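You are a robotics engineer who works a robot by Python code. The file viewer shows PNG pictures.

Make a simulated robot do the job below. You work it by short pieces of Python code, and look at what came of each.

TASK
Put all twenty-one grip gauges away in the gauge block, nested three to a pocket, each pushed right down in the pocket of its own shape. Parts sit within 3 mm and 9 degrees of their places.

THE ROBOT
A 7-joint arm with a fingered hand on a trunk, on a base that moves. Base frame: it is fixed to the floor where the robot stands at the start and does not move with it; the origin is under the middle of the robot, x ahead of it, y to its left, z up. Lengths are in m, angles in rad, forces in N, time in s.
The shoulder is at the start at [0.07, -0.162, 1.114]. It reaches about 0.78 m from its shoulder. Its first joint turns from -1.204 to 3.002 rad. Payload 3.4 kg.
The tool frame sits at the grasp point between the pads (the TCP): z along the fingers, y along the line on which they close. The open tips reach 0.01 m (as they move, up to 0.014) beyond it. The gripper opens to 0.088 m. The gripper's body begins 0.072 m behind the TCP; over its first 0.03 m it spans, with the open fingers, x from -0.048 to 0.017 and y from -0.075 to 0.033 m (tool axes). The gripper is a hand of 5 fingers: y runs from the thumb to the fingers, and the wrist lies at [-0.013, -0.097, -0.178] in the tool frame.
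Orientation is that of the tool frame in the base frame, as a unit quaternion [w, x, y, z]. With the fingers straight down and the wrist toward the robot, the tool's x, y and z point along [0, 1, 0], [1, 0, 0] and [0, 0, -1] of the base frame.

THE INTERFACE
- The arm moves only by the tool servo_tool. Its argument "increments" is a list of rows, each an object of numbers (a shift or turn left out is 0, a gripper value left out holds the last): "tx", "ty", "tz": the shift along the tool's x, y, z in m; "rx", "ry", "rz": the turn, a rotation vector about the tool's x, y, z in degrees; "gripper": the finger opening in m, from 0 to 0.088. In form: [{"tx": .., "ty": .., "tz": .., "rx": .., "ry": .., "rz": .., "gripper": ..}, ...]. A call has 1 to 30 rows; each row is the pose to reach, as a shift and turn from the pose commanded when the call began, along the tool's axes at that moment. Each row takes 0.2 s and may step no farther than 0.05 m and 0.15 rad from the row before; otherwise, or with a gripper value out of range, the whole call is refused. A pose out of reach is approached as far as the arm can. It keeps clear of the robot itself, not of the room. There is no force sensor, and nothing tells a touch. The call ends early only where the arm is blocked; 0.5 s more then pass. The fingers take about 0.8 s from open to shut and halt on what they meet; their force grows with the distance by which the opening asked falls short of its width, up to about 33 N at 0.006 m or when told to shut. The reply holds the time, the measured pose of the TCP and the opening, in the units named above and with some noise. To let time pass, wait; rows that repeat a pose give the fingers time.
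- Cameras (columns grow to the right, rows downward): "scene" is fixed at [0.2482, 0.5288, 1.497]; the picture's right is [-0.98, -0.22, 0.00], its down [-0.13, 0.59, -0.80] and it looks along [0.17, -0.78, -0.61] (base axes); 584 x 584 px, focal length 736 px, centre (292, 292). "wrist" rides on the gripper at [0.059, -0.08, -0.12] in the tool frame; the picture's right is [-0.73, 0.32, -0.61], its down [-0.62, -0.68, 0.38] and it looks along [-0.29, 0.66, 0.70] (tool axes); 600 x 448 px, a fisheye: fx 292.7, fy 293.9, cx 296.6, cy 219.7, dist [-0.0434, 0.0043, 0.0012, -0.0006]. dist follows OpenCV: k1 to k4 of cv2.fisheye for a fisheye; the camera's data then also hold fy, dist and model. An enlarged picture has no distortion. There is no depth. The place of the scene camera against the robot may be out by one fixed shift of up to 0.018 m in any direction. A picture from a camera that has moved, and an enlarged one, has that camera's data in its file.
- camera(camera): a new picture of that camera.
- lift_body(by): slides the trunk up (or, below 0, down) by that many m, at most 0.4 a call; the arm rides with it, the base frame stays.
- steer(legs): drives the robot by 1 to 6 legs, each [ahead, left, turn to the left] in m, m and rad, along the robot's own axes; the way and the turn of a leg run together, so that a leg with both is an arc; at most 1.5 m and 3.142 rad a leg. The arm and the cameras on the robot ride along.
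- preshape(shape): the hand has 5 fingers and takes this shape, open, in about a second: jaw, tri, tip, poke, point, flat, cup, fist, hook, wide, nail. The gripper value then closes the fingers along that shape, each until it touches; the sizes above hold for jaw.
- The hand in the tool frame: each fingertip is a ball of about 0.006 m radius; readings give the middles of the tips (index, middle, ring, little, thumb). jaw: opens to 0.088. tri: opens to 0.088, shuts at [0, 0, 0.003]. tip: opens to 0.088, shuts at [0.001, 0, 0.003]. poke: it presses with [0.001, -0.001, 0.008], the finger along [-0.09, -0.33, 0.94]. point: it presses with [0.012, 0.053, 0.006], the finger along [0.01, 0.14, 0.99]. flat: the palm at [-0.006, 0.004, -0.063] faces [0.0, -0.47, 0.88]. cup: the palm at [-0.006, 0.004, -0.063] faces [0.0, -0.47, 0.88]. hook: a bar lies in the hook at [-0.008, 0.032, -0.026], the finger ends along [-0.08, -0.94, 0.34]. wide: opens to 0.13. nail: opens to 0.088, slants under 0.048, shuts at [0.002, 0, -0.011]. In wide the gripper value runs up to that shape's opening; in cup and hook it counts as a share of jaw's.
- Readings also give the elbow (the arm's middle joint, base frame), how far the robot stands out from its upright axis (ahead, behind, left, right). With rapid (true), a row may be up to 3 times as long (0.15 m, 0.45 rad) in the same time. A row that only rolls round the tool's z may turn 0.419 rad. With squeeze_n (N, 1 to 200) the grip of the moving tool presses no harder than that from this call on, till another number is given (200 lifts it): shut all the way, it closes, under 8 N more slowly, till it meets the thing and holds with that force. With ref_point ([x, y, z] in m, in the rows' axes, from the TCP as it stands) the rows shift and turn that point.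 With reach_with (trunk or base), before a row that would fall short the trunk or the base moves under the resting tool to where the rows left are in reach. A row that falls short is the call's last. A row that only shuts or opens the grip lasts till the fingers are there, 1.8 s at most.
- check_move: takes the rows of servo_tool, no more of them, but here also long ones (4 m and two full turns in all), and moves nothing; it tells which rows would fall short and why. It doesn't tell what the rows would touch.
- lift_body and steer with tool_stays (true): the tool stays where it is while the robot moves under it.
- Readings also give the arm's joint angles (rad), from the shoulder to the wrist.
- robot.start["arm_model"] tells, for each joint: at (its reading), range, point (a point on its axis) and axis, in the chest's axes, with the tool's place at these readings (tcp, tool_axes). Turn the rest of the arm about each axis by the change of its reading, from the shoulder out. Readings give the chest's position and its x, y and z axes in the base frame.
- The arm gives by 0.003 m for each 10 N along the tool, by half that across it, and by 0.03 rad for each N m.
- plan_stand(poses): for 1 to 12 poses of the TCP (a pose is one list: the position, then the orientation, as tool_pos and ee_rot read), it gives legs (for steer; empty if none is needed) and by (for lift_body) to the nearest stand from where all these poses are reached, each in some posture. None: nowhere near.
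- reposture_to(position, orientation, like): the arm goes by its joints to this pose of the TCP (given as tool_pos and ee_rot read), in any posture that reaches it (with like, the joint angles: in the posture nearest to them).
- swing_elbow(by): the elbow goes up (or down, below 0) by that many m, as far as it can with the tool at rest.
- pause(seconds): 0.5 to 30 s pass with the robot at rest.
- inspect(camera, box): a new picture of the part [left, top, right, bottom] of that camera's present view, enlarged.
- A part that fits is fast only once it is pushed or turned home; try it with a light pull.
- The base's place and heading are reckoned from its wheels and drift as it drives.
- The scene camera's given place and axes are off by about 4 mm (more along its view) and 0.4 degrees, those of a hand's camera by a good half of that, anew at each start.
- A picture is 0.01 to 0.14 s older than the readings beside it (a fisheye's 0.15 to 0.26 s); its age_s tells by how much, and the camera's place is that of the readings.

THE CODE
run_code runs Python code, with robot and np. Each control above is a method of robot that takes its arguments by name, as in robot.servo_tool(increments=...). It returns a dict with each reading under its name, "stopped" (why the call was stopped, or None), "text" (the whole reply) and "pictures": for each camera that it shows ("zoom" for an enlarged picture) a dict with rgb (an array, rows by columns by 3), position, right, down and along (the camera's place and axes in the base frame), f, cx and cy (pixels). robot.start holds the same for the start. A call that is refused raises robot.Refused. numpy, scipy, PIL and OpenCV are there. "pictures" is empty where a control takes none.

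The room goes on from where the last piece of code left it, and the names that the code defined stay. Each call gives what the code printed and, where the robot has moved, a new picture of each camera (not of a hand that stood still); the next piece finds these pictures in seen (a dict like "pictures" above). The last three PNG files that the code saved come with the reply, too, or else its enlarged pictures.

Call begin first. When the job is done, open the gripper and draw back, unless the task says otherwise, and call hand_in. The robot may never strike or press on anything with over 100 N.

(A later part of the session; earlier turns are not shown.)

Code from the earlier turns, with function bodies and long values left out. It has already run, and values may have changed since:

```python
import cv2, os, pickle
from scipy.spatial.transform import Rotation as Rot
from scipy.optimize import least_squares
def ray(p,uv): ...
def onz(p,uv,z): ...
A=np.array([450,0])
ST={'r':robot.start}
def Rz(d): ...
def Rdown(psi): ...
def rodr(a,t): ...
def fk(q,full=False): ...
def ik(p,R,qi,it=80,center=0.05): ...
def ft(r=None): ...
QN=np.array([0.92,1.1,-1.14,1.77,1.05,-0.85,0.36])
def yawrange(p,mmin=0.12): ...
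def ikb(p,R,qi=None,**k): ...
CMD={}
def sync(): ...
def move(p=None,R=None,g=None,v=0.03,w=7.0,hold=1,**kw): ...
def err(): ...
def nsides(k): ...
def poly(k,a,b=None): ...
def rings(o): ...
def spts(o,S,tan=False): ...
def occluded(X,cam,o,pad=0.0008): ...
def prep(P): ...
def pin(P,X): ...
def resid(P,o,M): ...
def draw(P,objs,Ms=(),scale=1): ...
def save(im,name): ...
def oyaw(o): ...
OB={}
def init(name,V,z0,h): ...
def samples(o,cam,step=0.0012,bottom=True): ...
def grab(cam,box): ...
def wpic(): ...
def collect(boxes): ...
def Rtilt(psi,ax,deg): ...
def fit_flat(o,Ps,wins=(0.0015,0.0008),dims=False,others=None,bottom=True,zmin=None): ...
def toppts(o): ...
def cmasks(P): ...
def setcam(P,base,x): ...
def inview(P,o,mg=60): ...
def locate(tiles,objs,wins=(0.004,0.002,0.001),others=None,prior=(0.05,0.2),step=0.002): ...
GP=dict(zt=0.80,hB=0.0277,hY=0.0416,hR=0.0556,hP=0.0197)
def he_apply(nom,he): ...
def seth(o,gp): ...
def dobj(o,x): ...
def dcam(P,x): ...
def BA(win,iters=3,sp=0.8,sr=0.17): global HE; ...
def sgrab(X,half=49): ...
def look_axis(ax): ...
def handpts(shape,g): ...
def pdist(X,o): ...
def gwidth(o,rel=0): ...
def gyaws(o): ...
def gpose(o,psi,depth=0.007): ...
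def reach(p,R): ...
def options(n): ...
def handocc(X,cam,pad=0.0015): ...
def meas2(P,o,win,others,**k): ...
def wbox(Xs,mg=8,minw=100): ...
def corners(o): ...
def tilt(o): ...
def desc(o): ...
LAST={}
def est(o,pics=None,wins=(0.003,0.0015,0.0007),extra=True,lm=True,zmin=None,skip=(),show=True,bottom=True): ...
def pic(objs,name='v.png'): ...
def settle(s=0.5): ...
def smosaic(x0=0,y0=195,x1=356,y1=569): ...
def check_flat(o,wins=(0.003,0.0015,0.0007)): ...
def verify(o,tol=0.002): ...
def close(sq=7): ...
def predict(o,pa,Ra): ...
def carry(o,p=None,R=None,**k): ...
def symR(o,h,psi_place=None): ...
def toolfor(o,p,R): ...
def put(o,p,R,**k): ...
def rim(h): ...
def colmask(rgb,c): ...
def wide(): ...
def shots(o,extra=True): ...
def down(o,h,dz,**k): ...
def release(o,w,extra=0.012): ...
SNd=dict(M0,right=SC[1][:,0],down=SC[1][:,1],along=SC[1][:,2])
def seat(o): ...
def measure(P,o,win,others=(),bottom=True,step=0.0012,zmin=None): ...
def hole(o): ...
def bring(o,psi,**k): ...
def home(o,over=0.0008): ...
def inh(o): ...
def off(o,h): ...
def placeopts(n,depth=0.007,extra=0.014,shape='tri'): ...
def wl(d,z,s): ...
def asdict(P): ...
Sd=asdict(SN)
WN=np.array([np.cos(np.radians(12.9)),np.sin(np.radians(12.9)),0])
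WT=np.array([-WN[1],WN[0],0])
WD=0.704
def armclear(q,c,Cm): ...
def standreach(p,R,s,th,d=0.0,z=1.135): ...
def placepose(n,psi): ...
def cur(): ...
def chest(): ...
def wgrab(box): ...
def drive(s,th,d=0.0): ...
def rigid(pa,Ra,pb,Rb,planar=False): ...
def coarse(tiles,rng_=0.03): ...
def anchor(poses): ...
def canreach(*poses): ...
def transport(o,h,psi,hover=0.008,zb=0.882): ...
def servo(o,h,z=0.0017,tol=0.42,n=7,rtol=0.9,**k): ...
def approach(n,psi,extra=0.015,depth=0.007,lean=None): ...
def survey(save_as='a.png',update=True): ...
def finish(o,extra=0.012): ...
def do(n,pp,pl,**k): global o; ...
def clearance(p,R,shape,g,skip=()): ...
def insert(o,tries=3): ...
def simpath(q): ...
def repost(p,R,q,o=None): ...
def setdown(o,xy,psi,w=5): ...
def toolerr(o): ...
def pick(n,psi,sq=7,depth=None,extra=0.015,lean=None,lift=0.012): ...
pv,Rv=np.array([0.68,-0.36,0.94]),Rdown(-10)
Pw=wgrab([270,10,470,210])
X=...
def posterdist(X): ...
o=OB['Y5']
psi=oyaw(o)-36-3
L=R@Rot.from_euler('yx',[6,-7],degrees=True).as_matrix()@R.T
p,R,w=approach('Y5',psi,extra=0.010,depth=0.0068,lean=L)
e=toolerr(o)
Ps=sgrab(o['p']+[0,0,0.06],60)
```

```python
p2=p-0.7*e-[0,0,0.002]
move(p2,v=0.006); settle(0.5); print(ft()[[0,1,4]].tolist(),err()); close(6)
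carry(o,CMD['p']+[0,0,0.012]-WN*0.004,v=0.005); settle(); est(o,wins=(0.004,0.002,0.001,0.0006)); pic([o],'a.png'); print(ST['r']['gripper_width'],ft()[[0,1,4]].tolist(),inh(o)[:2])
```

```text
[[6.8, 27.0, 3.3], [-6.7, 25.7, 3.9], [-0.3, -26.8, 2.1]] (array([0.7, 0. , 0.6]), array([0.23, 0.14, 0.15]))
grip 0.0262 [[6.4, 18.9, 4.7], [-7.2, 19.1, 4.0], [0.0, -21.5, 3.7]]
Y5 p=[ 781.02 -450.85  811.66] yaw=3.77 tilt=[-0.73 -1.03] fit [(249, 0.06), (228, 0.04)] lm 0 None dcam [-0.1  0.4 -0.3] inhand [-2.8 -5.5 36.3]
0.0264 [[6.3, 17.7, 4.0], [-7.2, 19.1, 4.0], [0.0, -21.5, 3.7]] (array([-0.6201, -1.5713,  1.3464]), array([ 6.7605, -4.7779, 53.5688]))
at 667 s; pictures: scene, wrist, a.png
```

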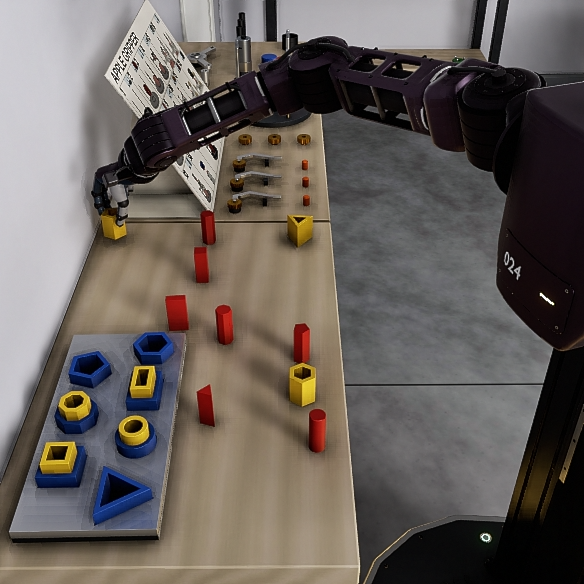

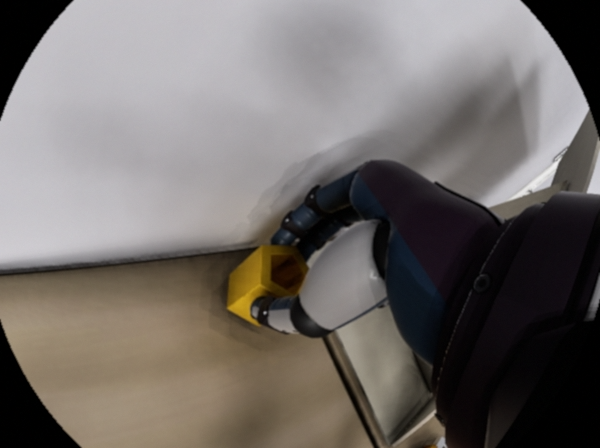

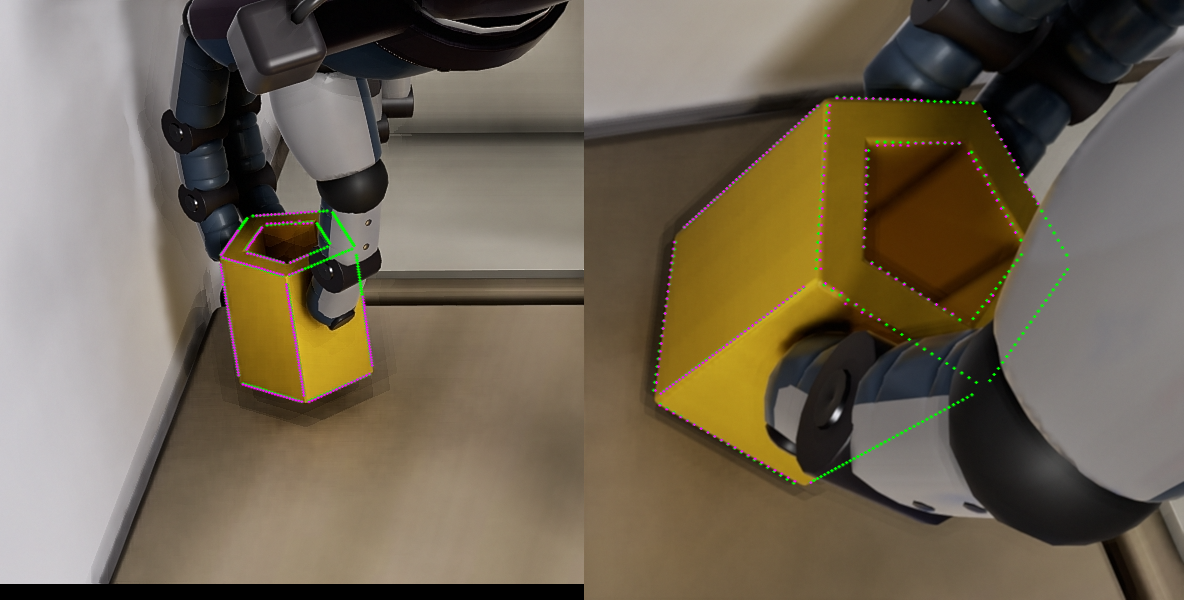

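```python
carry(o,CMD['p']-WN*0.05+WT*0.05+[0,0,0.04],v=0.012)
setdown(o,(0.69,-0.33),30)
options('Y5'); placeopts('Y5')
psi=[a for a in gyaws(o) if 0<a<60][0]
move(CMD['p']+[0,0,0.03],v=0.015)
do('Y5',psi,50,sq=6)
```

```text
clear (np.float64(47.1), 'R4')
[1.279, 1.546, -1.504, 1.613, 1.564, -0.576, 0.108]
Y5 p=[ 691.04 -329.28  808.12] yaw=69.60 tilt=[-1.18 -2.15] fit [(293, 0.08), (233, 0.1)] lm 0 None dcam [ 0.7  1.1 -0.7] inhand [-2.5 -5.5 35. ]
Y5 p=[ 692.1  -330.12  802.08] yaw=69.47 tilt=[-1.43  1.09] fit [(290, 0.09), (228, 0.07)] lm 0 None dcam [ 0.9  1.2 -0.6] inhand [-4.3 -4.7 36.6]
open 0.0456 [[6.6, 28.4, 2.4], [-7.6, 29.1, 2.9], [0.5, -30.0, 1.0]]
Y5 p=[ 691.51 -328.37  800.92] yaw=70.74 tilt=[ 0.16 -0.11] fit [(329, 0.06), (271, 0.06)] lm 0 None dcam [0.2 0.  0.2] inhand [-3.3 -7.3 59.3]
Y5 p=[ 691.36 -328.03  801.23] yaw=70.60 tilt=[0. 0.]
Y5: [-37 w32 ((61.9), 'R4') r0.08] [35 w32 ((49.7), 'wall') r0.78] [107 w32 ((55.8), 'wall') r-1] 
Y5 place: [50 w32 ((27.0), 'wall') r0.56] 
clear (np.float64(49.4), 'wall') reach 0.78 arm 0.095
err (array([-0.2,  0.7, -0.1]), array([ 0.3 , -0.16, -0.13])) arm 0.096
verify Y5 330 330 0.09 [-0. -0.] -0.7
toolerr [ 0.1  1.3 -1. ]
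grip 0.0277 [[6.6, 16.0, 2.8], [-7.6, 19.0, 3.1], [0.0, -22.9, 1.8]]
Y5 p=[ 690.73 -327.85  812.49] yaw=71.00 tilt=[ 0.39 -0.86] fit [(281, 0.07), (222, 0.1)] lm 33 0.04 dcam [0.9 1.1 0. ] inhand [-0.9 -2.4 39.7]
0.0275 [[6.6, 16.0, 2.8], [-7.6, 19.0, 3.1], [-1.1, -22.3, 1.9]] (array([-1.0671, -2.0052,  4.8446]), array([-0.0458,  0.9013, 53.4017]))
place yaw 49.5 reach 0.46
Y5 p=[ 668.63 -111.32  845.95] yaw=85.19 tilt=[ 0.11 -0.4 ] fit [(281, 0.08), (231, 0.06)] lm 600 0.17 dcam [-0.   0.1 -0.3] inhand [-0.3 -2.  38.6]
   off [ 0.84 -1.19  7.36] rot [ 0.4  0.1 -0.7] | inhand [-0.9 -2.2  4.7] [ 0.   1.1 54.1] | tool [ 0.8 -0.  -0.9] [ 0.4 -0.1 -0.2] trunk 1.145
   off [-1.38  0.85  3.81] rot [-0.1  0.1  0.3] | inhand [-0.9 -2.2  4.8] [-0.   1.1 54. ] | tool [-0.5  0.9  0.5] [0.3 0.  0.1] trunk 1.145
   off [ 0.12 -0.6   0.94] rot [-0.1  0.   0.5] | inhand [-0.7 -2.5  4.4] [-0.1  1.1 53.8] | tool [ 0.1  0.2 -1.1] [ 0.3 -0.   0.1] trunk 1.145
   off [-0.33  0.    1.23] rot [-0.1  0.   0.6] | inhand [-0.7 -2.4  4.4] [-0.1  1.  53.8] | tool [-0.3  0.5 -1.3] [ 0.3 -0.   0.1] trunk 1.145
True
   off [ 0.68  0.61 -3.  ] rot [-0.4 -0.   0.5] | inhand [-0.8 -2.4  4.4] [ 0.1  0.8 53.9] | tool [ 0.6  1.2 -1.2] [0.3 0.1 0.1] trunk 1.145
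   lag 0.0 [(228, 0.09), (184, 0.13)]
   off [  0.25  -0.2  -14.95] rot [-0.2  0.2  0.5] | inhand [-0.9 -2.1  4.8] [ 0.1  1.1 53.9] | tool [ 0.1  0.2 -0.8] [0.3 0.  0.1] trunk 1.145
   lag 0.04 [(186, 0.11), (148, 0.1)]
   off [  0.48   0.05 -24.36] rot [-0.3  0.2  0.6] | inhand [-0.7 -2.3  4.6] [ 0.2  1.2 53.8] | tool [ 0.5  0.5 -0.5] [ 0.3 -0.1  0.1] trunk 1.145
   lag 0.53 [(164, 0.08), (138, 0.12)]
   off [  0.58   0.36 -27.51] rot [0.1 0.2 0.6] | inhand [-1.  -1.9  4.6] [-0.1  1.3 53.8] | tool [0.2 0.5 0.2] [ 0.3 -0.1  0.1] trunk 1.145
   lag 0.67 [(159, 0.1), (129, 0.12)]
   over floor -0.13
open 0.0447 [[6.6, 27.9, 4.1], [-7.9, 27.4, 2.9], [0.4, -29.5, 2.6]]
Y5 p=[ 668.06 -109.43  811.11] yaw=86.90 tilt=[ 0.12 -0.22] fit [(200, 0.09), (176, 0.13)] lm 521 0.2 dcam [ 0.4  1.5 -0.9] inhand [ 1.4 -1.7 60.7]
SEAT Y5 dz -0.09
   off [  0.27   0.7  -27.47] rot [0.2 0.1 1. ] | inhand [ 0.1 -1.2 27.8] [-0.3  1.3 53.4] | tool [-0.1 -0.2 -0.6] [0.3 0.1 0.1] trunk 1.1427
   final Y5 p=[ 668.04 -109.44  811.2 ] yaw=86.71 tilt=[0. 0.] [0.66 0.1 ]
at 723 s; pictures: scene, wrist, a.png, c.png
```

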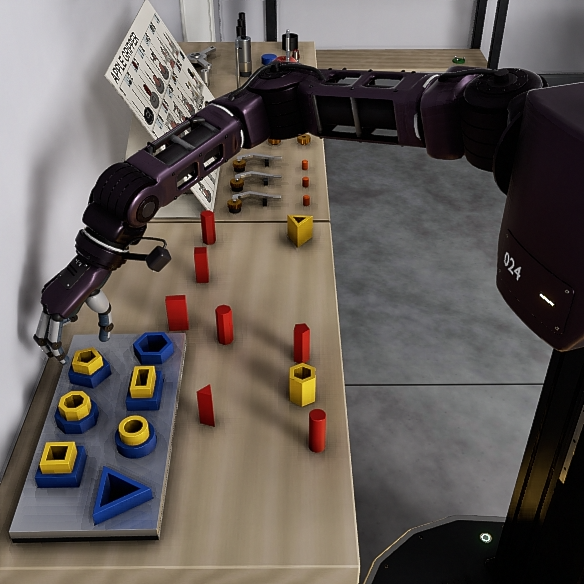

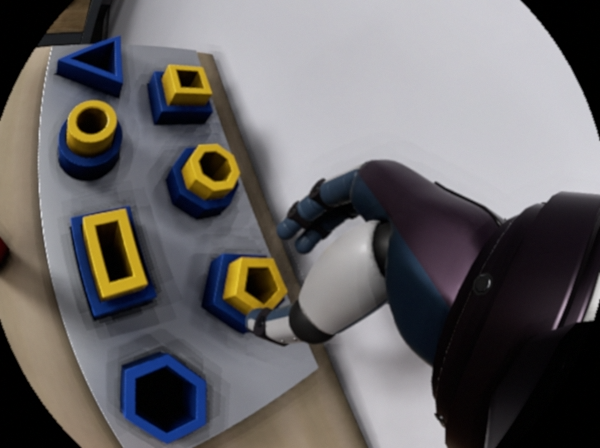

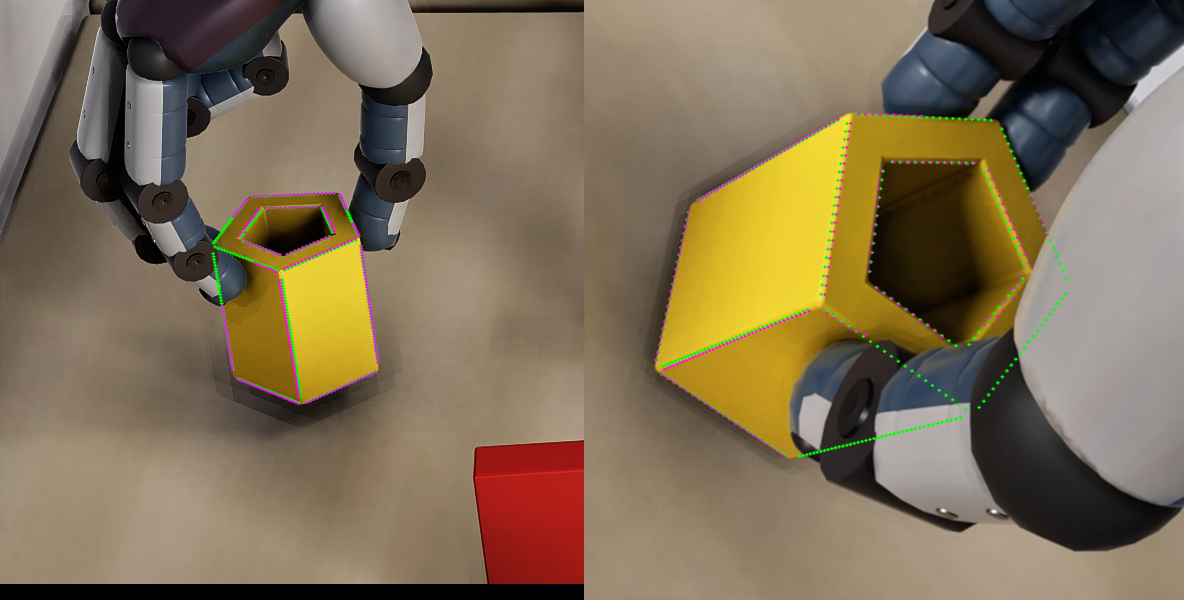

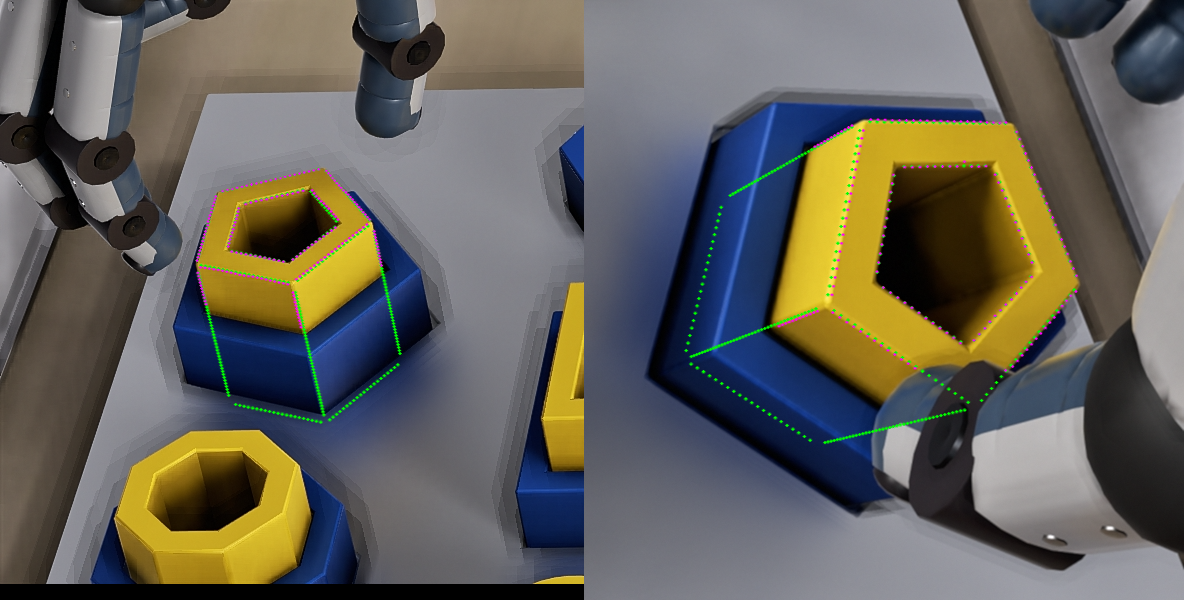

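```python
move(CMD['p']+[0,0,0.05],v=0.015)
for n in ['R3','R4','R5','R6','R8','RR']: options(n)
need={n+'@%d'%psi:gpose(OB[n],psi)[:2] for n,psi in [('Y3',-24),('Y6',72),('R6',0),('R4',15),('RR',108),('R8',36),('R5',39),('R5',111),('RC',80),('R3',24)]}
need.update({'>'+n+'@%d'%psi:placepose(n,psi) for n,psi in [('Y3',74),('Y6',44),('R4',14),('R5',50),('R8',14),('RR',14)]})
print(' '*14,' '.join('%6s'%k for k in need))
for th,s,d in [(32,-0.2,0),(13,-0.05,0),(13,-0.1,0),(0,-0.05,0),(0,-0.1,0),(13,-0.05,-0.04),(13,-0.1,-0.05),(25,-0.05,-0.05),(25,-0.1,-0.08)]:
    rr=[standreach(p,R,s,th,d) for p,R in need.values()]
    print('%3d %5.2f %5.2f'%(th,s,d),' '.join('%6.2f'%r[0] for r in rr))
```

```text
R3: [23 w11 ((32.4), 'BR') r0.06] 
R4: [-75 w18 ((56.2), 'R6') r-1] [15 w18 ((64.4), 'R6') r0.52] [105 w18 ((65.0), 'R6') r0.14] 
R5: [-33 w17 ((34.5), 'Y6') r-1] [39 w17 ((35.3), 'Y6') r-1] [111 w17 ((20.9), 'Y6') r0.22] 
R6: [-60 w20 ((34.6), 'poster') r0.04] [0 w20 ((36.0), 'poster') r0.73] [60 w20 ((46.0), 'poster') r0.35] [120 w20 ((41.2), 'poster') r-1] 
R8: [-54 w21 ((31.4), 'RR') r-1] [-9 w21 ((20.0), 'RR') r-1] [36 w21 ((29.0), 'RR') r0.2] [81 w21 ((35.9), 'RR') r0.48] [126 w21 ((38.9), 'RR') r0.22] 
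RR: [-72 w12 ((32.3), 'B6') r-1] [18 w27 ((31.9), 'R8') r0.42] [108 w12 ((25.5), 'B6') r0.24] 
               Y3@-24  Y6@72   R6@0  R4@15 RR@108  R8@36  R5@39 R5@111  RC@80  R3@24 >Y3@74 >Y6@44 >R4@14 >R5@50 >R8@14 >RR@14
 32 -0.20  0.00   0.26  -1.00   0.71   0.50   0.23   0.19  -1.00   0.21  -1.00   0.06   0.51   0.54   0.23   0.53   0.24   0.14
 13 -0.05  0.00   0.78   0.22   0.63   0.69  -1.00   0.56   0.13   0.26   0.10   0.27   0.51   0.57   0.32   0.49   0.36   0.31
 13 -0.10  0.00   0.60   0.16   0.68   0.65   0.03   0.46   0.04   0.33   0.09   0.21   0.51   0.54   0.30   0.50   0.33   0.27
  0 -0.05  0.00   0.62   0.34   0.48   0.56  -1.00   0.54   0.23   0.23   0.23   0.31   0.48   0.52   0.36   0.42   0.39   0.35
  0 -0.10  0.00   0.52   0.28   0.56   0.54  -1.00   0.50   0.14   0.30   0.24   0.27   0.44   0.52   0.33   0.48   0.37   0.31
 13 -0.05 -0.04   0.83   0.36   0.37   0.62  -1.00   0.62   0.26   0.21   0.25   0.32   0.48   0.55   0.36   0.37   0.40   0.35
 13 -0.10 -0.05   0.69   0.34   0.61   0.60  -1.00   0.56   0.20   0.28   0.28   0.29   0.48   0.54   0.36   0.35   0.39   0.33
 25 -0.05 -0.05   0.68   0.32   0.39   0.81  -1.00   0.68   0.23   0.32   0.18   0.33   0.51   0.62   0.34   0.47   0.40   0.35
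 25 -0.10 -0.08   0.73   0.35   0.54   0.72  -1.00   0.69   0.23   0.30   0.27   0.30   0.49   0.58   0.36   0.34   0.40   0.33
at 725 s; pictures: scene, wrist
```

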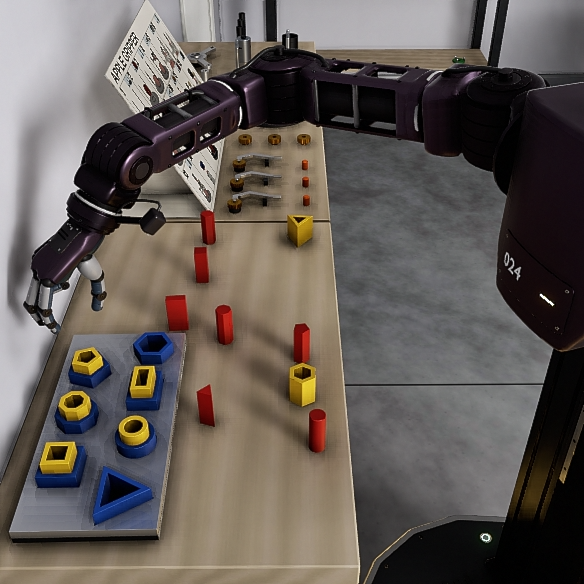

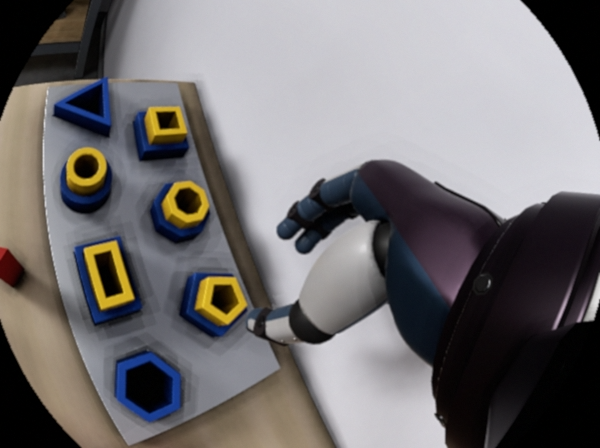

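```python
def refresh(k):
    for c in 'BY':
        q=OB[c+k]
        if not q.get('seated'): continue
        r=check_flat(q,wins=(0.0015,0.001,0.0006))
        if r and r[1]>80 and r[3]<0.15: print('refresh',q['name'],r[1],round(r[3],2),np.round((r[0]['p']-q['p'])[:2]*1000,2),round(oyaw(r[0])-oyaw(q),1)); q.update(r[0])
placeopts('R4')
o=pick('R4',15,sq=5,extra=0.014); refresh('4')
```

```text
R4 place: [14 w18 ((29.5), 'wall') r0.24] [104 w18 ((30.8), 'wall') r0.28] 
clear (np.float64(64.6), 'R6') reach 0.51 arm 0.153
err (array([-2. ,  1.8, -0.9]), array([ 0.09, -0.07, -0.16])) arm 0.165
verify R4 197 206 0.03 [ 0.2 -0.1] -0.8
toolerr [-0.   2.9 -1.7]
grip 0.0145 [[7.0, 11.8, 4.2], [-7.3, 12.5, 2.8], [0.0, -14.8, 2.6]]
R4 p=[ 597.65 -371.06  813.41] yaw=13.56 tilt=[0.23 0.42] fit [(200, 0.07), (185, 0.08)] lm 56 0.14 dcam [ 0.6  0.3 -0.9] inhand [-0.6 -1.2 52.1]
0.0145 [[7.0, 11.8, 4.2], [-7.3, 12.5, 2.8], [0.0, -14.8, 2.6]] (array([-1.0456, -1.1812,  4.6544]), array([ 0.5134, -0.4471, 91.2295]))
refresh B4 211 0.1 [0.01 0.01] 0.1
refresh Y4 221 0.07 [-0.    0.03] 0.1
at 737 s; pictures: scene, wrist, a.png
```

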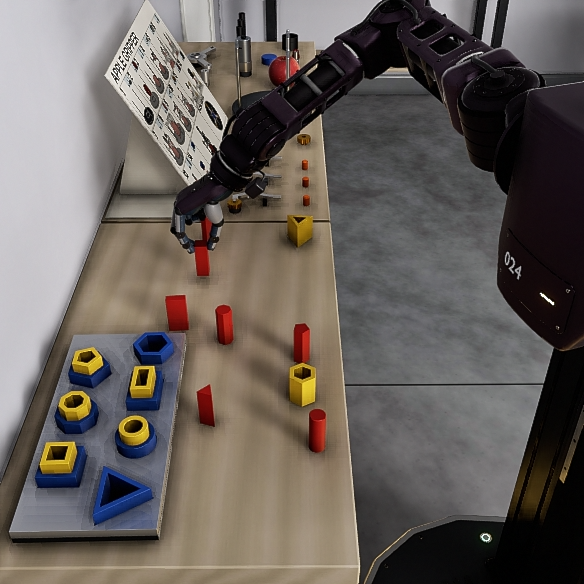

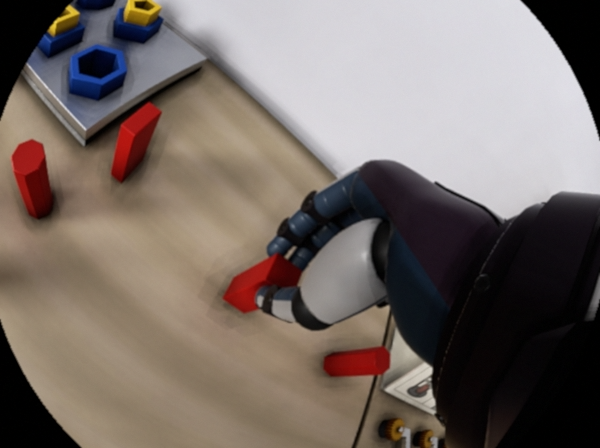

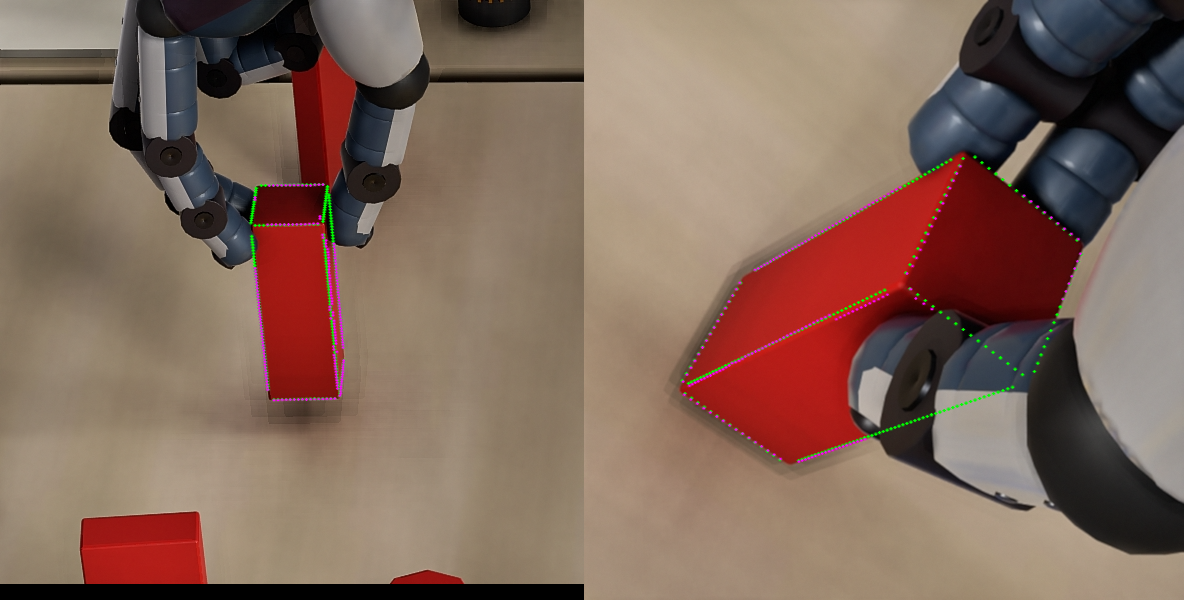

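```python
print(ST['r']['joint angles'])
ok=bring(o,14); print(ok); pic([o,hole(o)],'b.png')
```

```text
[1.21, 1.745, -1.63, 2.025, 0.876, -0.691, 0.946]
place yaw 15.8 reach 0.24
R4 p=[629.97  45.83 861.51] yaw=13.81 tilt=[ 1.46 -1.27] fit [(204, 0.04), (188, 0.05)] lm 552 0.22 dcam [-0.2 -1.1 -0.3] inhand [ 1.1 -1.8 52.5]
   off [-0.62  0.76  9.05] rot [ 1.3  1.5 -0.5] | inhand [-0.4 -1.6  4. ] [ 1.4  1.1 92. ] | tool [ 0.2 -0.   0.5] [ 0.2 -0.   0.1] trunk 1.1463
   off [ 0.1  -0.89  1.49] rot [-1.1 -0.7  1.2] | inhand [-1.2 -1.9  3.9] [ 1.1 -0.1 90.6] | tool [-0.3  0.8 -0.6] [ 0.1 -0.  -0.1] trunk 1.1463
   off [-0.29 -0.67  1.07] rot [-0.3  0.  -0.1] | inhand [-1.  -1.7  4.1] [ 1.   0.3 91. ] | tool [-0.6  0.4 -1. ] [-0.3  0.1 -0.1] trunk 1.1463
   off [-0.2  -0.78  1.  ] rot [-0.3  0.1 -0.1] | inhand [-1.1 -1.6  4.2] [ 1.   0.3 91. ] | tool [-0.7 -0.1 -1.3] [-0.3  0.1 -0.1] trunk 1.1463
   off [ 1.77 -0.63  0.68] rot [-0.6 -2.5 -2.8] | inhand [-0.5 -1.6  4.6] [-1.3 -0.7 93.6] | tool [-0.8 -0.6 -1.7] [-0.3  0.1 -0.1] trunk 1.1463
   off [1.49 1.62 2.22] rot [ 1.2 -0.1  1.4] | inhand [-0.5 -1.6  4.5] [-0.8  0.3 91.9] | tool [ 0.6 -0.1 -1.1] [ 0.2 -0.3  0.1] trunk 1.1463
   off [-1.95 -0.01  2.23] rot [0.1 2.8 2. ] | inhand [-1.  -1.4  4.1] [ 1.8  0.8 90.2] | tool [ 0.4  0.2 -1.1] [0.1 0.  0.1] trunk 1.1463
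   off [0.7  1.13 1.93] rot [ 0.5 -1.  -0.9] | inhand [-0.9 -1.3  4.8] [ 0.3  0.7 91.4] | tool [ 0.1  0.8 -0.3] [ 0.3 -0.2  0. ] trunk 1.1463
   off [-0.07 -1.26  2.32] rot [-0.3  0.1 -0.1] | inhand [-1.1 -1.3  4.7] [ 0.4  0.8 90.7] | tool [ 0.1 -0.2  0.2] [-0.1  0.   0.1] trunk 1.1463
False
at 760 s; pictures: scene, wrist, b.png
```

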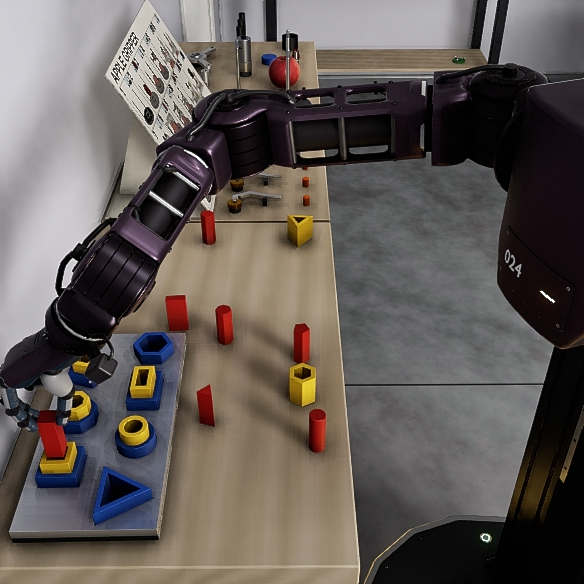

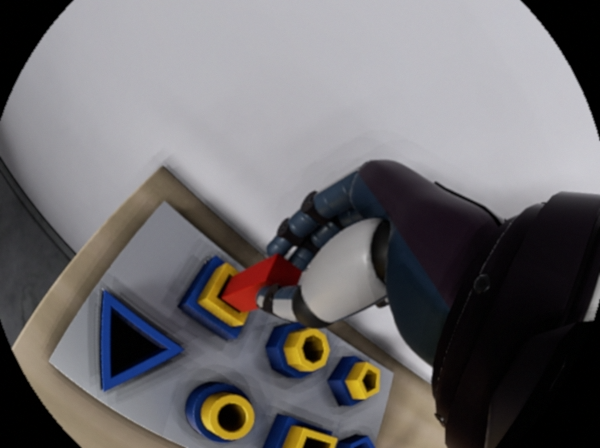

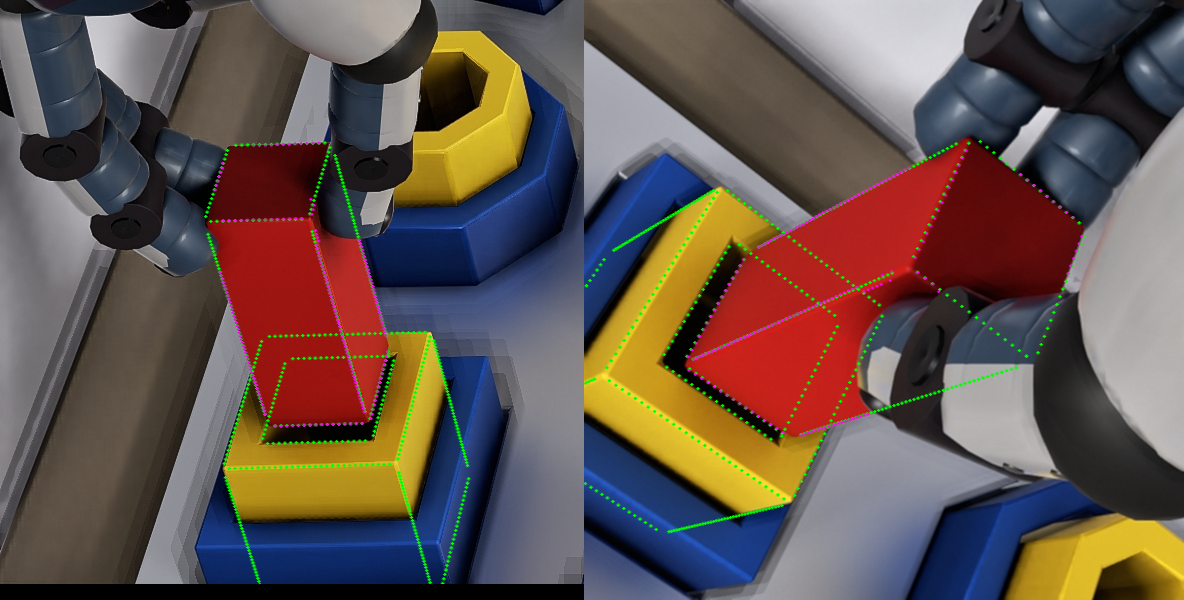

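```python
def servo(o,h,z=0.0016,tol=0.5,n=8,**k):
    rad=(o['a']*np.tan(np.pi/nsides(o['k'])) if o['k']!='R' else o['b'])*1000; hist=[]
    for i in range(n):
        d,a=off(o,h); hist.append(a); ey=abs(np.radians(a[2]))*rad
        if np.hypot(d[0],d[1])<tol and ey<0.4 and np.hypot(a[0],a[1])<2.0 and d[2]<z*1000+1.3: return True
        am=np.mean(hist[-3:],0); rv=np.zeros(3)
        if len(hist)>=2:
            if np.hypot(am[0],am[1])>1.3: rv[:2]=-am[:2]*0.7
            if abs(np.radians(am[2]))*rad>0.25: rv[2]=-am[2]*0.7
            if rv.any(): hist=[]
        tp=o['p']+(rim(h)+[0,0,z]-o['p'])*0.55
        put(o,tp,Rot.from_rotvec(np.radians(rv)).as_matrix()@o['R'],v=0.004); settle(1.0); est(o,extra=False,show=False,wins=(0.003,0.0015,0.0006),**k)
    off(o,h); return False
h=hole(o); print(servo(o,h))
if insert(o): home(o); finish(o)
```

```text
off [-0.07 -1.26  2.32] rot [-0.3  0.1 -0.1] | inhand [-1.1 -1.3  4.7] [ 0.4  0.8 90.7] | tool [ 0.1 -0.2  0.2] [-0.1  0.   0.1] trunk 1.1463
   off [-0.06 -0.26  0.53] rot [-0.3  0.  -0.2] | inhand [-1.  -1.5  4.4] [ 0.3  0.7 90.7] | tool [ 0.2  0.1 -1.4] [-0.1  0.1  0.1] trunk 1.1508
True
   off [-2.05  0.15 -1.53] rot [-0.3  1.7 -0.7] | inhand [-0.9 -1.   4.4] [ 2.   1.2 91. ] | tool [-0.8  0.3 -0. ] [-0.1  0.  -0.1] trunk 1.1443
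   lag 1.47 [(173, 0.05), (160, 0.04)]
   off [-2.3   0.54 -3.51] rot [-0.5  2.3 -0.7] | inhand [-0.6 -1.6  3.6] [ 2.6  1.1 91.1] | tool [ 0.1  0.7 -0.8] [-0.   0.  -0.1] trunk 1.1443
   lag 0.02 [(170, 0.04), (154, 0.04)]
   off [ -2.47   0.78 -14.27] rot [ 0.1  1.3 -2.3] | inhand [-0.5 -2.1  3.3] [ 1.5  1.6 92.8] | tool [-0.4  0.4  0.2] [-0.1  0.   0. ] trunk 1.1443
   lag 1.24 [(132, 0.04), (113, 0.08)]
   off [  0.18   1.33 -28.21] rot [ 1.1 -1.   1.7] | inhand [-1.2 -1.7  4. ] [-1.   1.9 88.8] | tool [-0.2  0.8 -1.2] [-0.1  0.  -0. ] trunk 1.1443
   lag -1.93 [(82, 0.06), (78, 0.05)]
   off [ -0.05   0.43 -38.27] rot [ 0.5 -0.3  1.9] | inhand [-0.7 -1.7  4. ] [-0.1  1.5 88.5] | tool [ 0.3 -0.1 -0.6] [-0.1  0.  -0. ] trunk 1.1443
   lag 0.49 [(62, 0.03), (55, 0.06)]
   off [ -0.05   0.73 -40.69] rot [ 0.1 -0.3  0.6] | inhand [-0.2 -1.7  3.7] [-0.2  1.  89.8] | tool [0.4 0.1 0.5] [-0.1  0.2 -0.1] trunk 1.1443
   lag 1.36 [(65, 0.05), (58, 0.05)]
   over floor 0.56
open 0.0286 [[6.8, 20.7, 3.5], [-6.5, 20.7, 2.8], [1.1, -22.6, 2.9]]
R4 p=[629.27  46.03 811.85] yaw=13.29 tilt=[ 1.22 -1.02] fit [(99, 0.03), (72, 0.08)] lm 407 0.17 dcam [-0.6 -0.4  0. ] inhand [ 1.5 -2.1 75.7]
SEAT R4 dz 0.65
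   off [ -1.32   0.96 -40.61] rot [ 1.   1.2 -1. ] | inhand [-1.3 -1.1 26.7] [ 1.1  2.3 91.5] | tool [-0.6  0.7 -0.5] [-0.   0.1 -0. ] trunk 1.1443
   final R4 p=[630.7   44.62 811.2 ] yaw=13.35 tilt=[0. 0.] [ 1.35 -1.14]
at 779 s; pictures: scene, wrist, c.png
```

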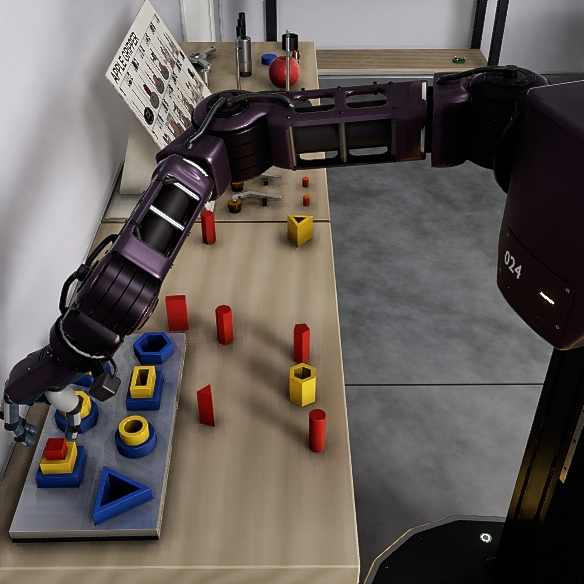

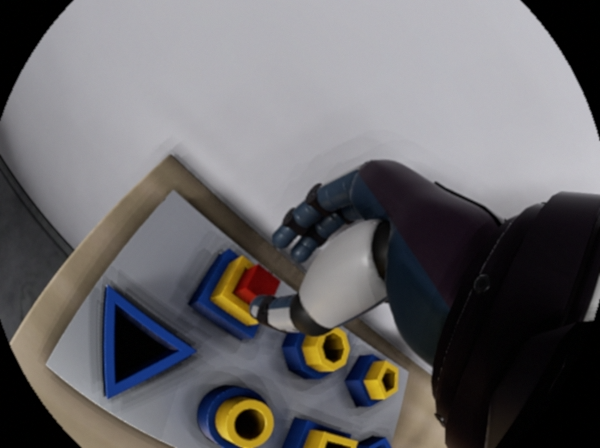

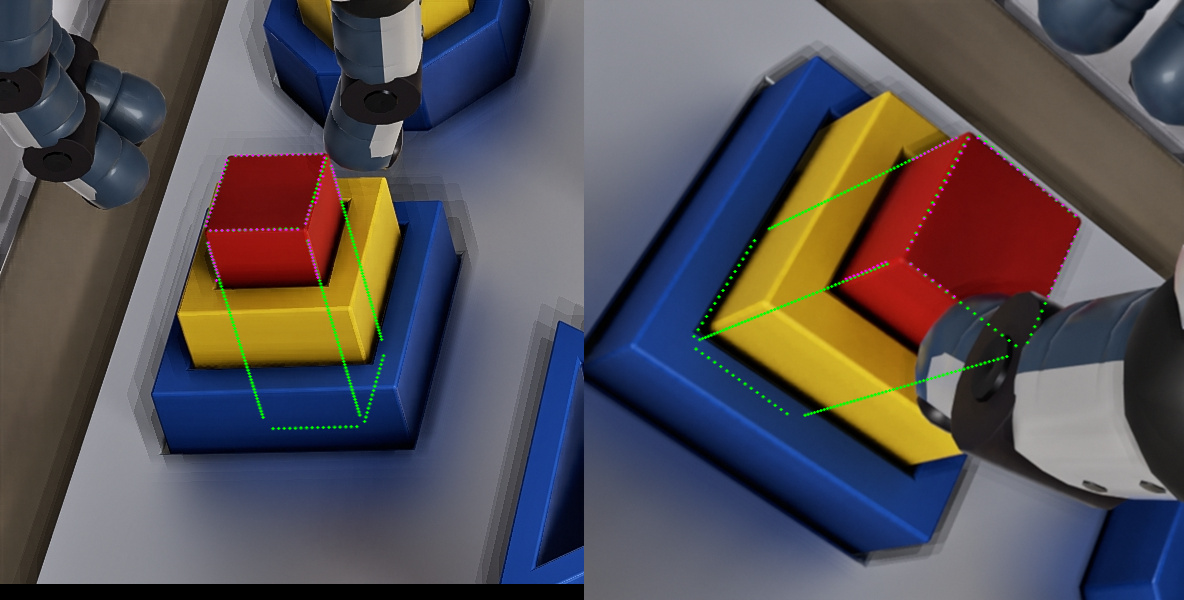

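```python
def est_hole(h):
    Ps,Pw=LAST['Ps'],LAST['Pw']; others=list(OB.values()); h0=dict(h)
    for win in (0.0015,0.0007):
        Ms=[(P,meas2(P,h,win,others,step=0.001)) for P in [Ps]+Pw[:1]]; Ms=[m for m in Ms if m[1]]
        if len(Ms)<2 or min(len(M['S']) for P,M in Ms)<25: print('   hole: too few'); return
        b=dict(h)
        def mk(x):
            q=dict(b); q['p']=b['p']+x[:3]/1000; q['R']=Rz(x[3])@b['R']; return q
        s=least_squares(lambda x:np.r_[np.concatenate([resid(P,mk(x),M) for P,M in Ms]),0.3*x[:3],x[3]*(3 if h['k']=='C' else 0.5)],np.zeros(4),loss='cauchy',f_scale=win*250); h.update(mk(s.x))
    print('   hole shift',np.round((h['p']-h0['p'])*1000,2),round(oyaw(h)-oyaw(h0),2),[len(M['S']) for P,M in Ms],round(float(np.median(np.abs(s.fun))),2))
def bring(o,psi,**k):
    h=hole(o); transport(o,h,psi); settle(0.5); est(o,wins=(0.004,0.002,0.001,0.0006))
    if len(LAST['q'])<2 or min(x[0] for x in LAST['q'])<40 or max(x[1] for x in LAST['q'])>0.2: pic([o,h]); raise RuntimeError('poor fit')
    est_hole(h); off(o,h); put(o,rim(h)+[0,0,0.003],symR(o,h),v=0.004); settle(1.0); est(o,extra=False,show=False)
    return servo(o,h,**k)
placeopts('RR')
move(CMD['p']+[0,0,0.04],v=0.015)
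o=pick('RR',107.2,sq=5,extra=0.014); refresh('R'); print(ST['r']['joint angles'])
```

```text
RR place: [13 w12 ((38.4), 'Y5') r0.15] [103 w27 ((27.0), 'YC') r0.39] 
clear (np.float64(25.9), 'B6') reach 0.25 arm 0.109
err (array([-0.6, -0.8,  0.6]), array([-0.21, -0.15,  0.1 ])) arm 0.109
verify RR 155 212 0.02 [0.  0.1] -1.9
toolerr [-0.2  1.6 -0.8]
grip 0.0073 [[7.1, 9.6, 3.0], [-6.4, 9.5, 3.5], [0.5, -11.1, 2.3]]
RR p=[ 596.64 -248.54  813.16] yaw=-75.62 tilt=[-0.43  2.57] fit [(151, 0.04), (188, 0.05)] lm 136 0.1 dcam [-0.3 -0.5  1. ] inhand [-1.1 -0.8 53. ]
0.0073 [[7.1, 9.6, 3.0], [-6.4, 9.5, 3.5], [0.5, -11.1, 2.3]] (array([-0.1066, -0.4635,  4.1088]), array([  2.3889,   0.3081, -87.1658]))
refresh BR 249 0.11 [ 0.07 -0.02] 0.1
refresh YR 228 0.07 [-0.29  0.3 ] 0.6
[1.267, 1.297, -1.529, 1.48, 2.162, -1.107, -1.374]
at 794 s; pictures: scene, wrist, a.png
```

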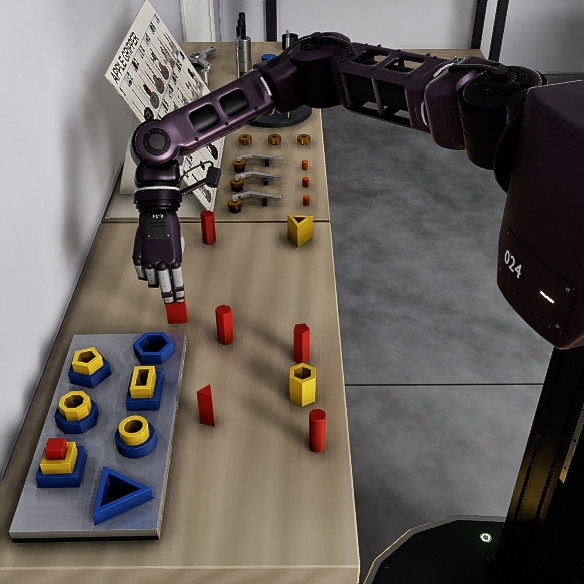

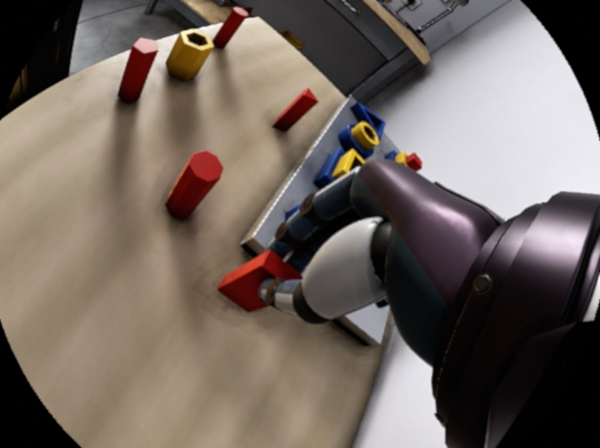

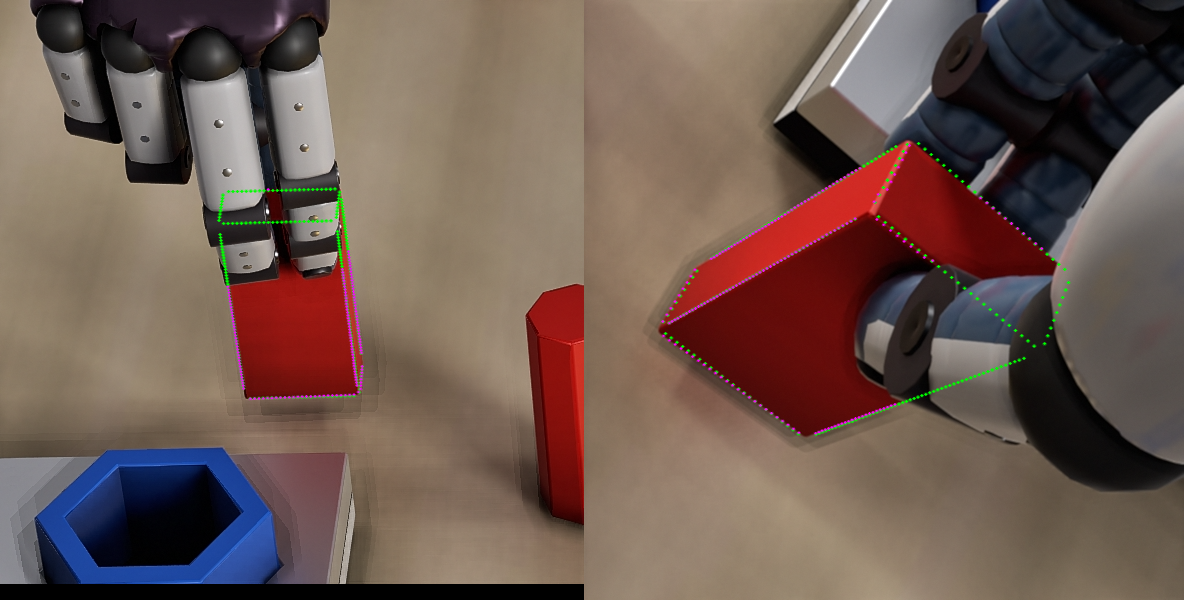

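```python
ok=bring(o,14); print(ok,ST['r']['joint angles']); pic([o,hole(o)],'b.png')
```

```text
place yaw 16.8 reach 0.13
RR p=[581.05 -87.12 858.98] yaw=-165.64 tilt=[-0.45 -0.71] fit [(197, 0.06), (191, 0.08)] lm 994 0.2 dcam [ 0.7  0.3 -0.7] inhand [ 0.4 -2.8 52.1]
   hole shift [-0.09  0.1   0.29] 0.01 [171, 129] 0.2
   off [-2.02  1.86  6.24] rot [ 0.7 -0.4  0.4] | inhand [-0.3 -1.   4.3] [  1.7   0.8 -87.6] | tool [-0.9  0.4 -1.2] [-0.   0.2 -0. ] trunk 1.1446
   off [0.81 0.01 4.28] rot [ 0.5 -0.1  1.1] | inhand [-0.8 -0.8  4.6] [  1.5   1.1 -88.6] | tool [-0.5  0.3  0.3] [0.2 0.3 0. ] trunk 1.1434
   off [0.72 0.34 2.71] rot [ 0.5 -0.2  1.1] | inhand [-0.6 -1.2  4. ] [  1.4   1.1 -88.7] | tool [ 0.2  0.7 -0.4] [ 0.1  0.3 -0. ] trunk 1.149
   off [0.44 0.07 2.36] rot [ 0.5 -0.3  0.3] | inhand [-0.7 -1.   4.3] [  1.4   1.  -88.6] | tool [0.  0.6 0.2] [ 0.2  0.2 -0. ] trunk 1.1483
True [1.485, 0.948, -1.7, 2.049, 0.747, -1.349, 1.52]
at 808 s; pictures: scene, wrist, b.png
```

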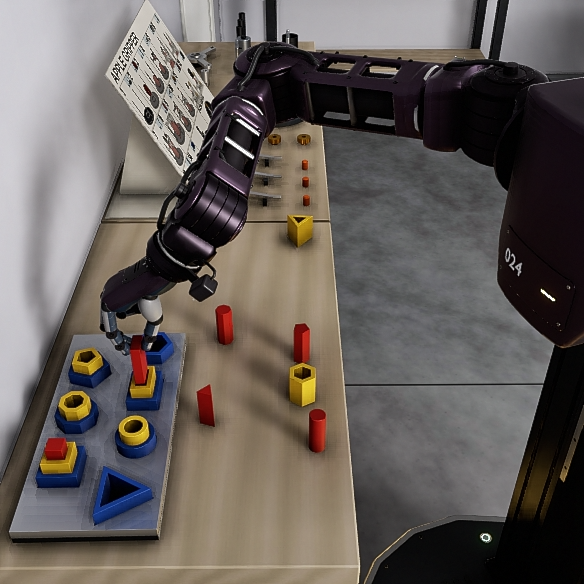

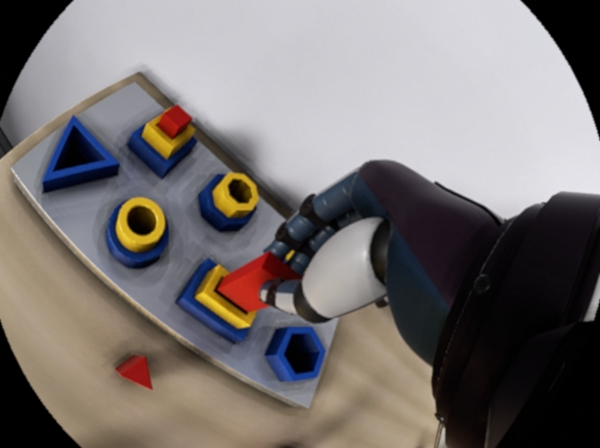

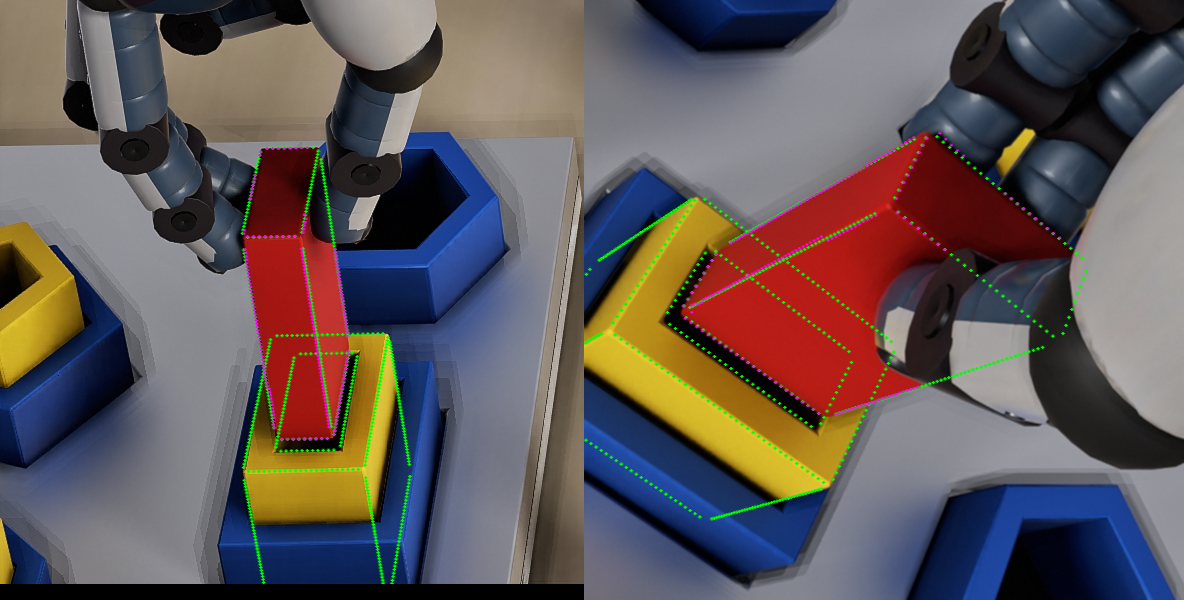

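```python
if insert(o): home(o); finish(o)
```

```text
off [-0.37 -0.64 -4.05] rot [ 0.9 -0.4  0.3] | inhand [-0.6 -1.   4.2] [  1.2   1.4 -88.6] | tool [-0.7 -0.4 -1. ] [ 0.2  0.3 -0.1] trunk 1.1483
   lag -1.05 [(159, 0.19), (144, 0.09)]
   off [  0.23  -0.02 -15.38] rot [0.8 0.3 0.7] | inhand [-0.7 -0.9  4.5] [  1.9   1.3 -89. ] | tool [ 0.2  0.3 -0.1] [0.3 0.2 0. ] trunk 1.1483
   lag 0.67 [(128, 0.14), (120, 0.09)]
   off [  0.26  -0.01 -27.97] rot [1.  0.5 1. ] | inhand [-0.6 -1.1  4.2] [  2.    1.7 -89.5] | tool [ 0.7  0.1 -0.9] [ 0.3  0.2 -0.1] trunk 1.1483
   lag -0.59 [(85, 0.06), (75, 0.06)]
   off [ -0.01   0.26 -38.55] rot [ 1.  -0.5  1.3] | inhand [-0.3 -1.5  3.5] [  1.1   1.5 -89.6] | tool [ 0.   0.1 -1.1] [0.2 0.2 0. ] trunk 1.1483
   lag 0.49 [(59, 0.05), (54, 0.05)]
   off [ -0.74   0.96 -41.04] rot [ 1.4 -0.2  1.1] | inhand [-0.2 -1.5  3.3] [  1.4   1.9 -89.5] | tool [-0.3  0.4 -0. ] [ 0.3  0.1 -0.1] trunk 1.1483
   lag 1.3 [(61, 0.11), (53, 0.06)]
   over floor 0.5
open 0.0255 [[7.4, 18.3, 2.6], [-6.7, 18.2, 2.7], [0.4, -17.6, 1.6]]
RR p=[582.11 -88.5  811.57] yaw=-165.22 tilt=[ 0.39 -0.91] fit [(99, 0.02), (68, 0.08)] lm 758 0.18 dcam [-1.3  1.6 -1.2] inhand [ 0.2 -2.8 74.6]
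SEAT RR dz 0.37
   off [ -0.96   0.48 -41.18] rot [0.9 0.4 0.8] | inhand [-0.  -1.2 27.3] [  2.    1.7 -89.3] | tool [-1.2  0.2 -0.1] [ 0.2  0.1 -0.1] trunk 1.1483
   final RR p=[582.68 -89.69 811.2 ] yaw=-165.36 tilt=[0. 0.] [ 0.51 -0.36]
at 824 s; pictures: scene, wrist, c.png
```

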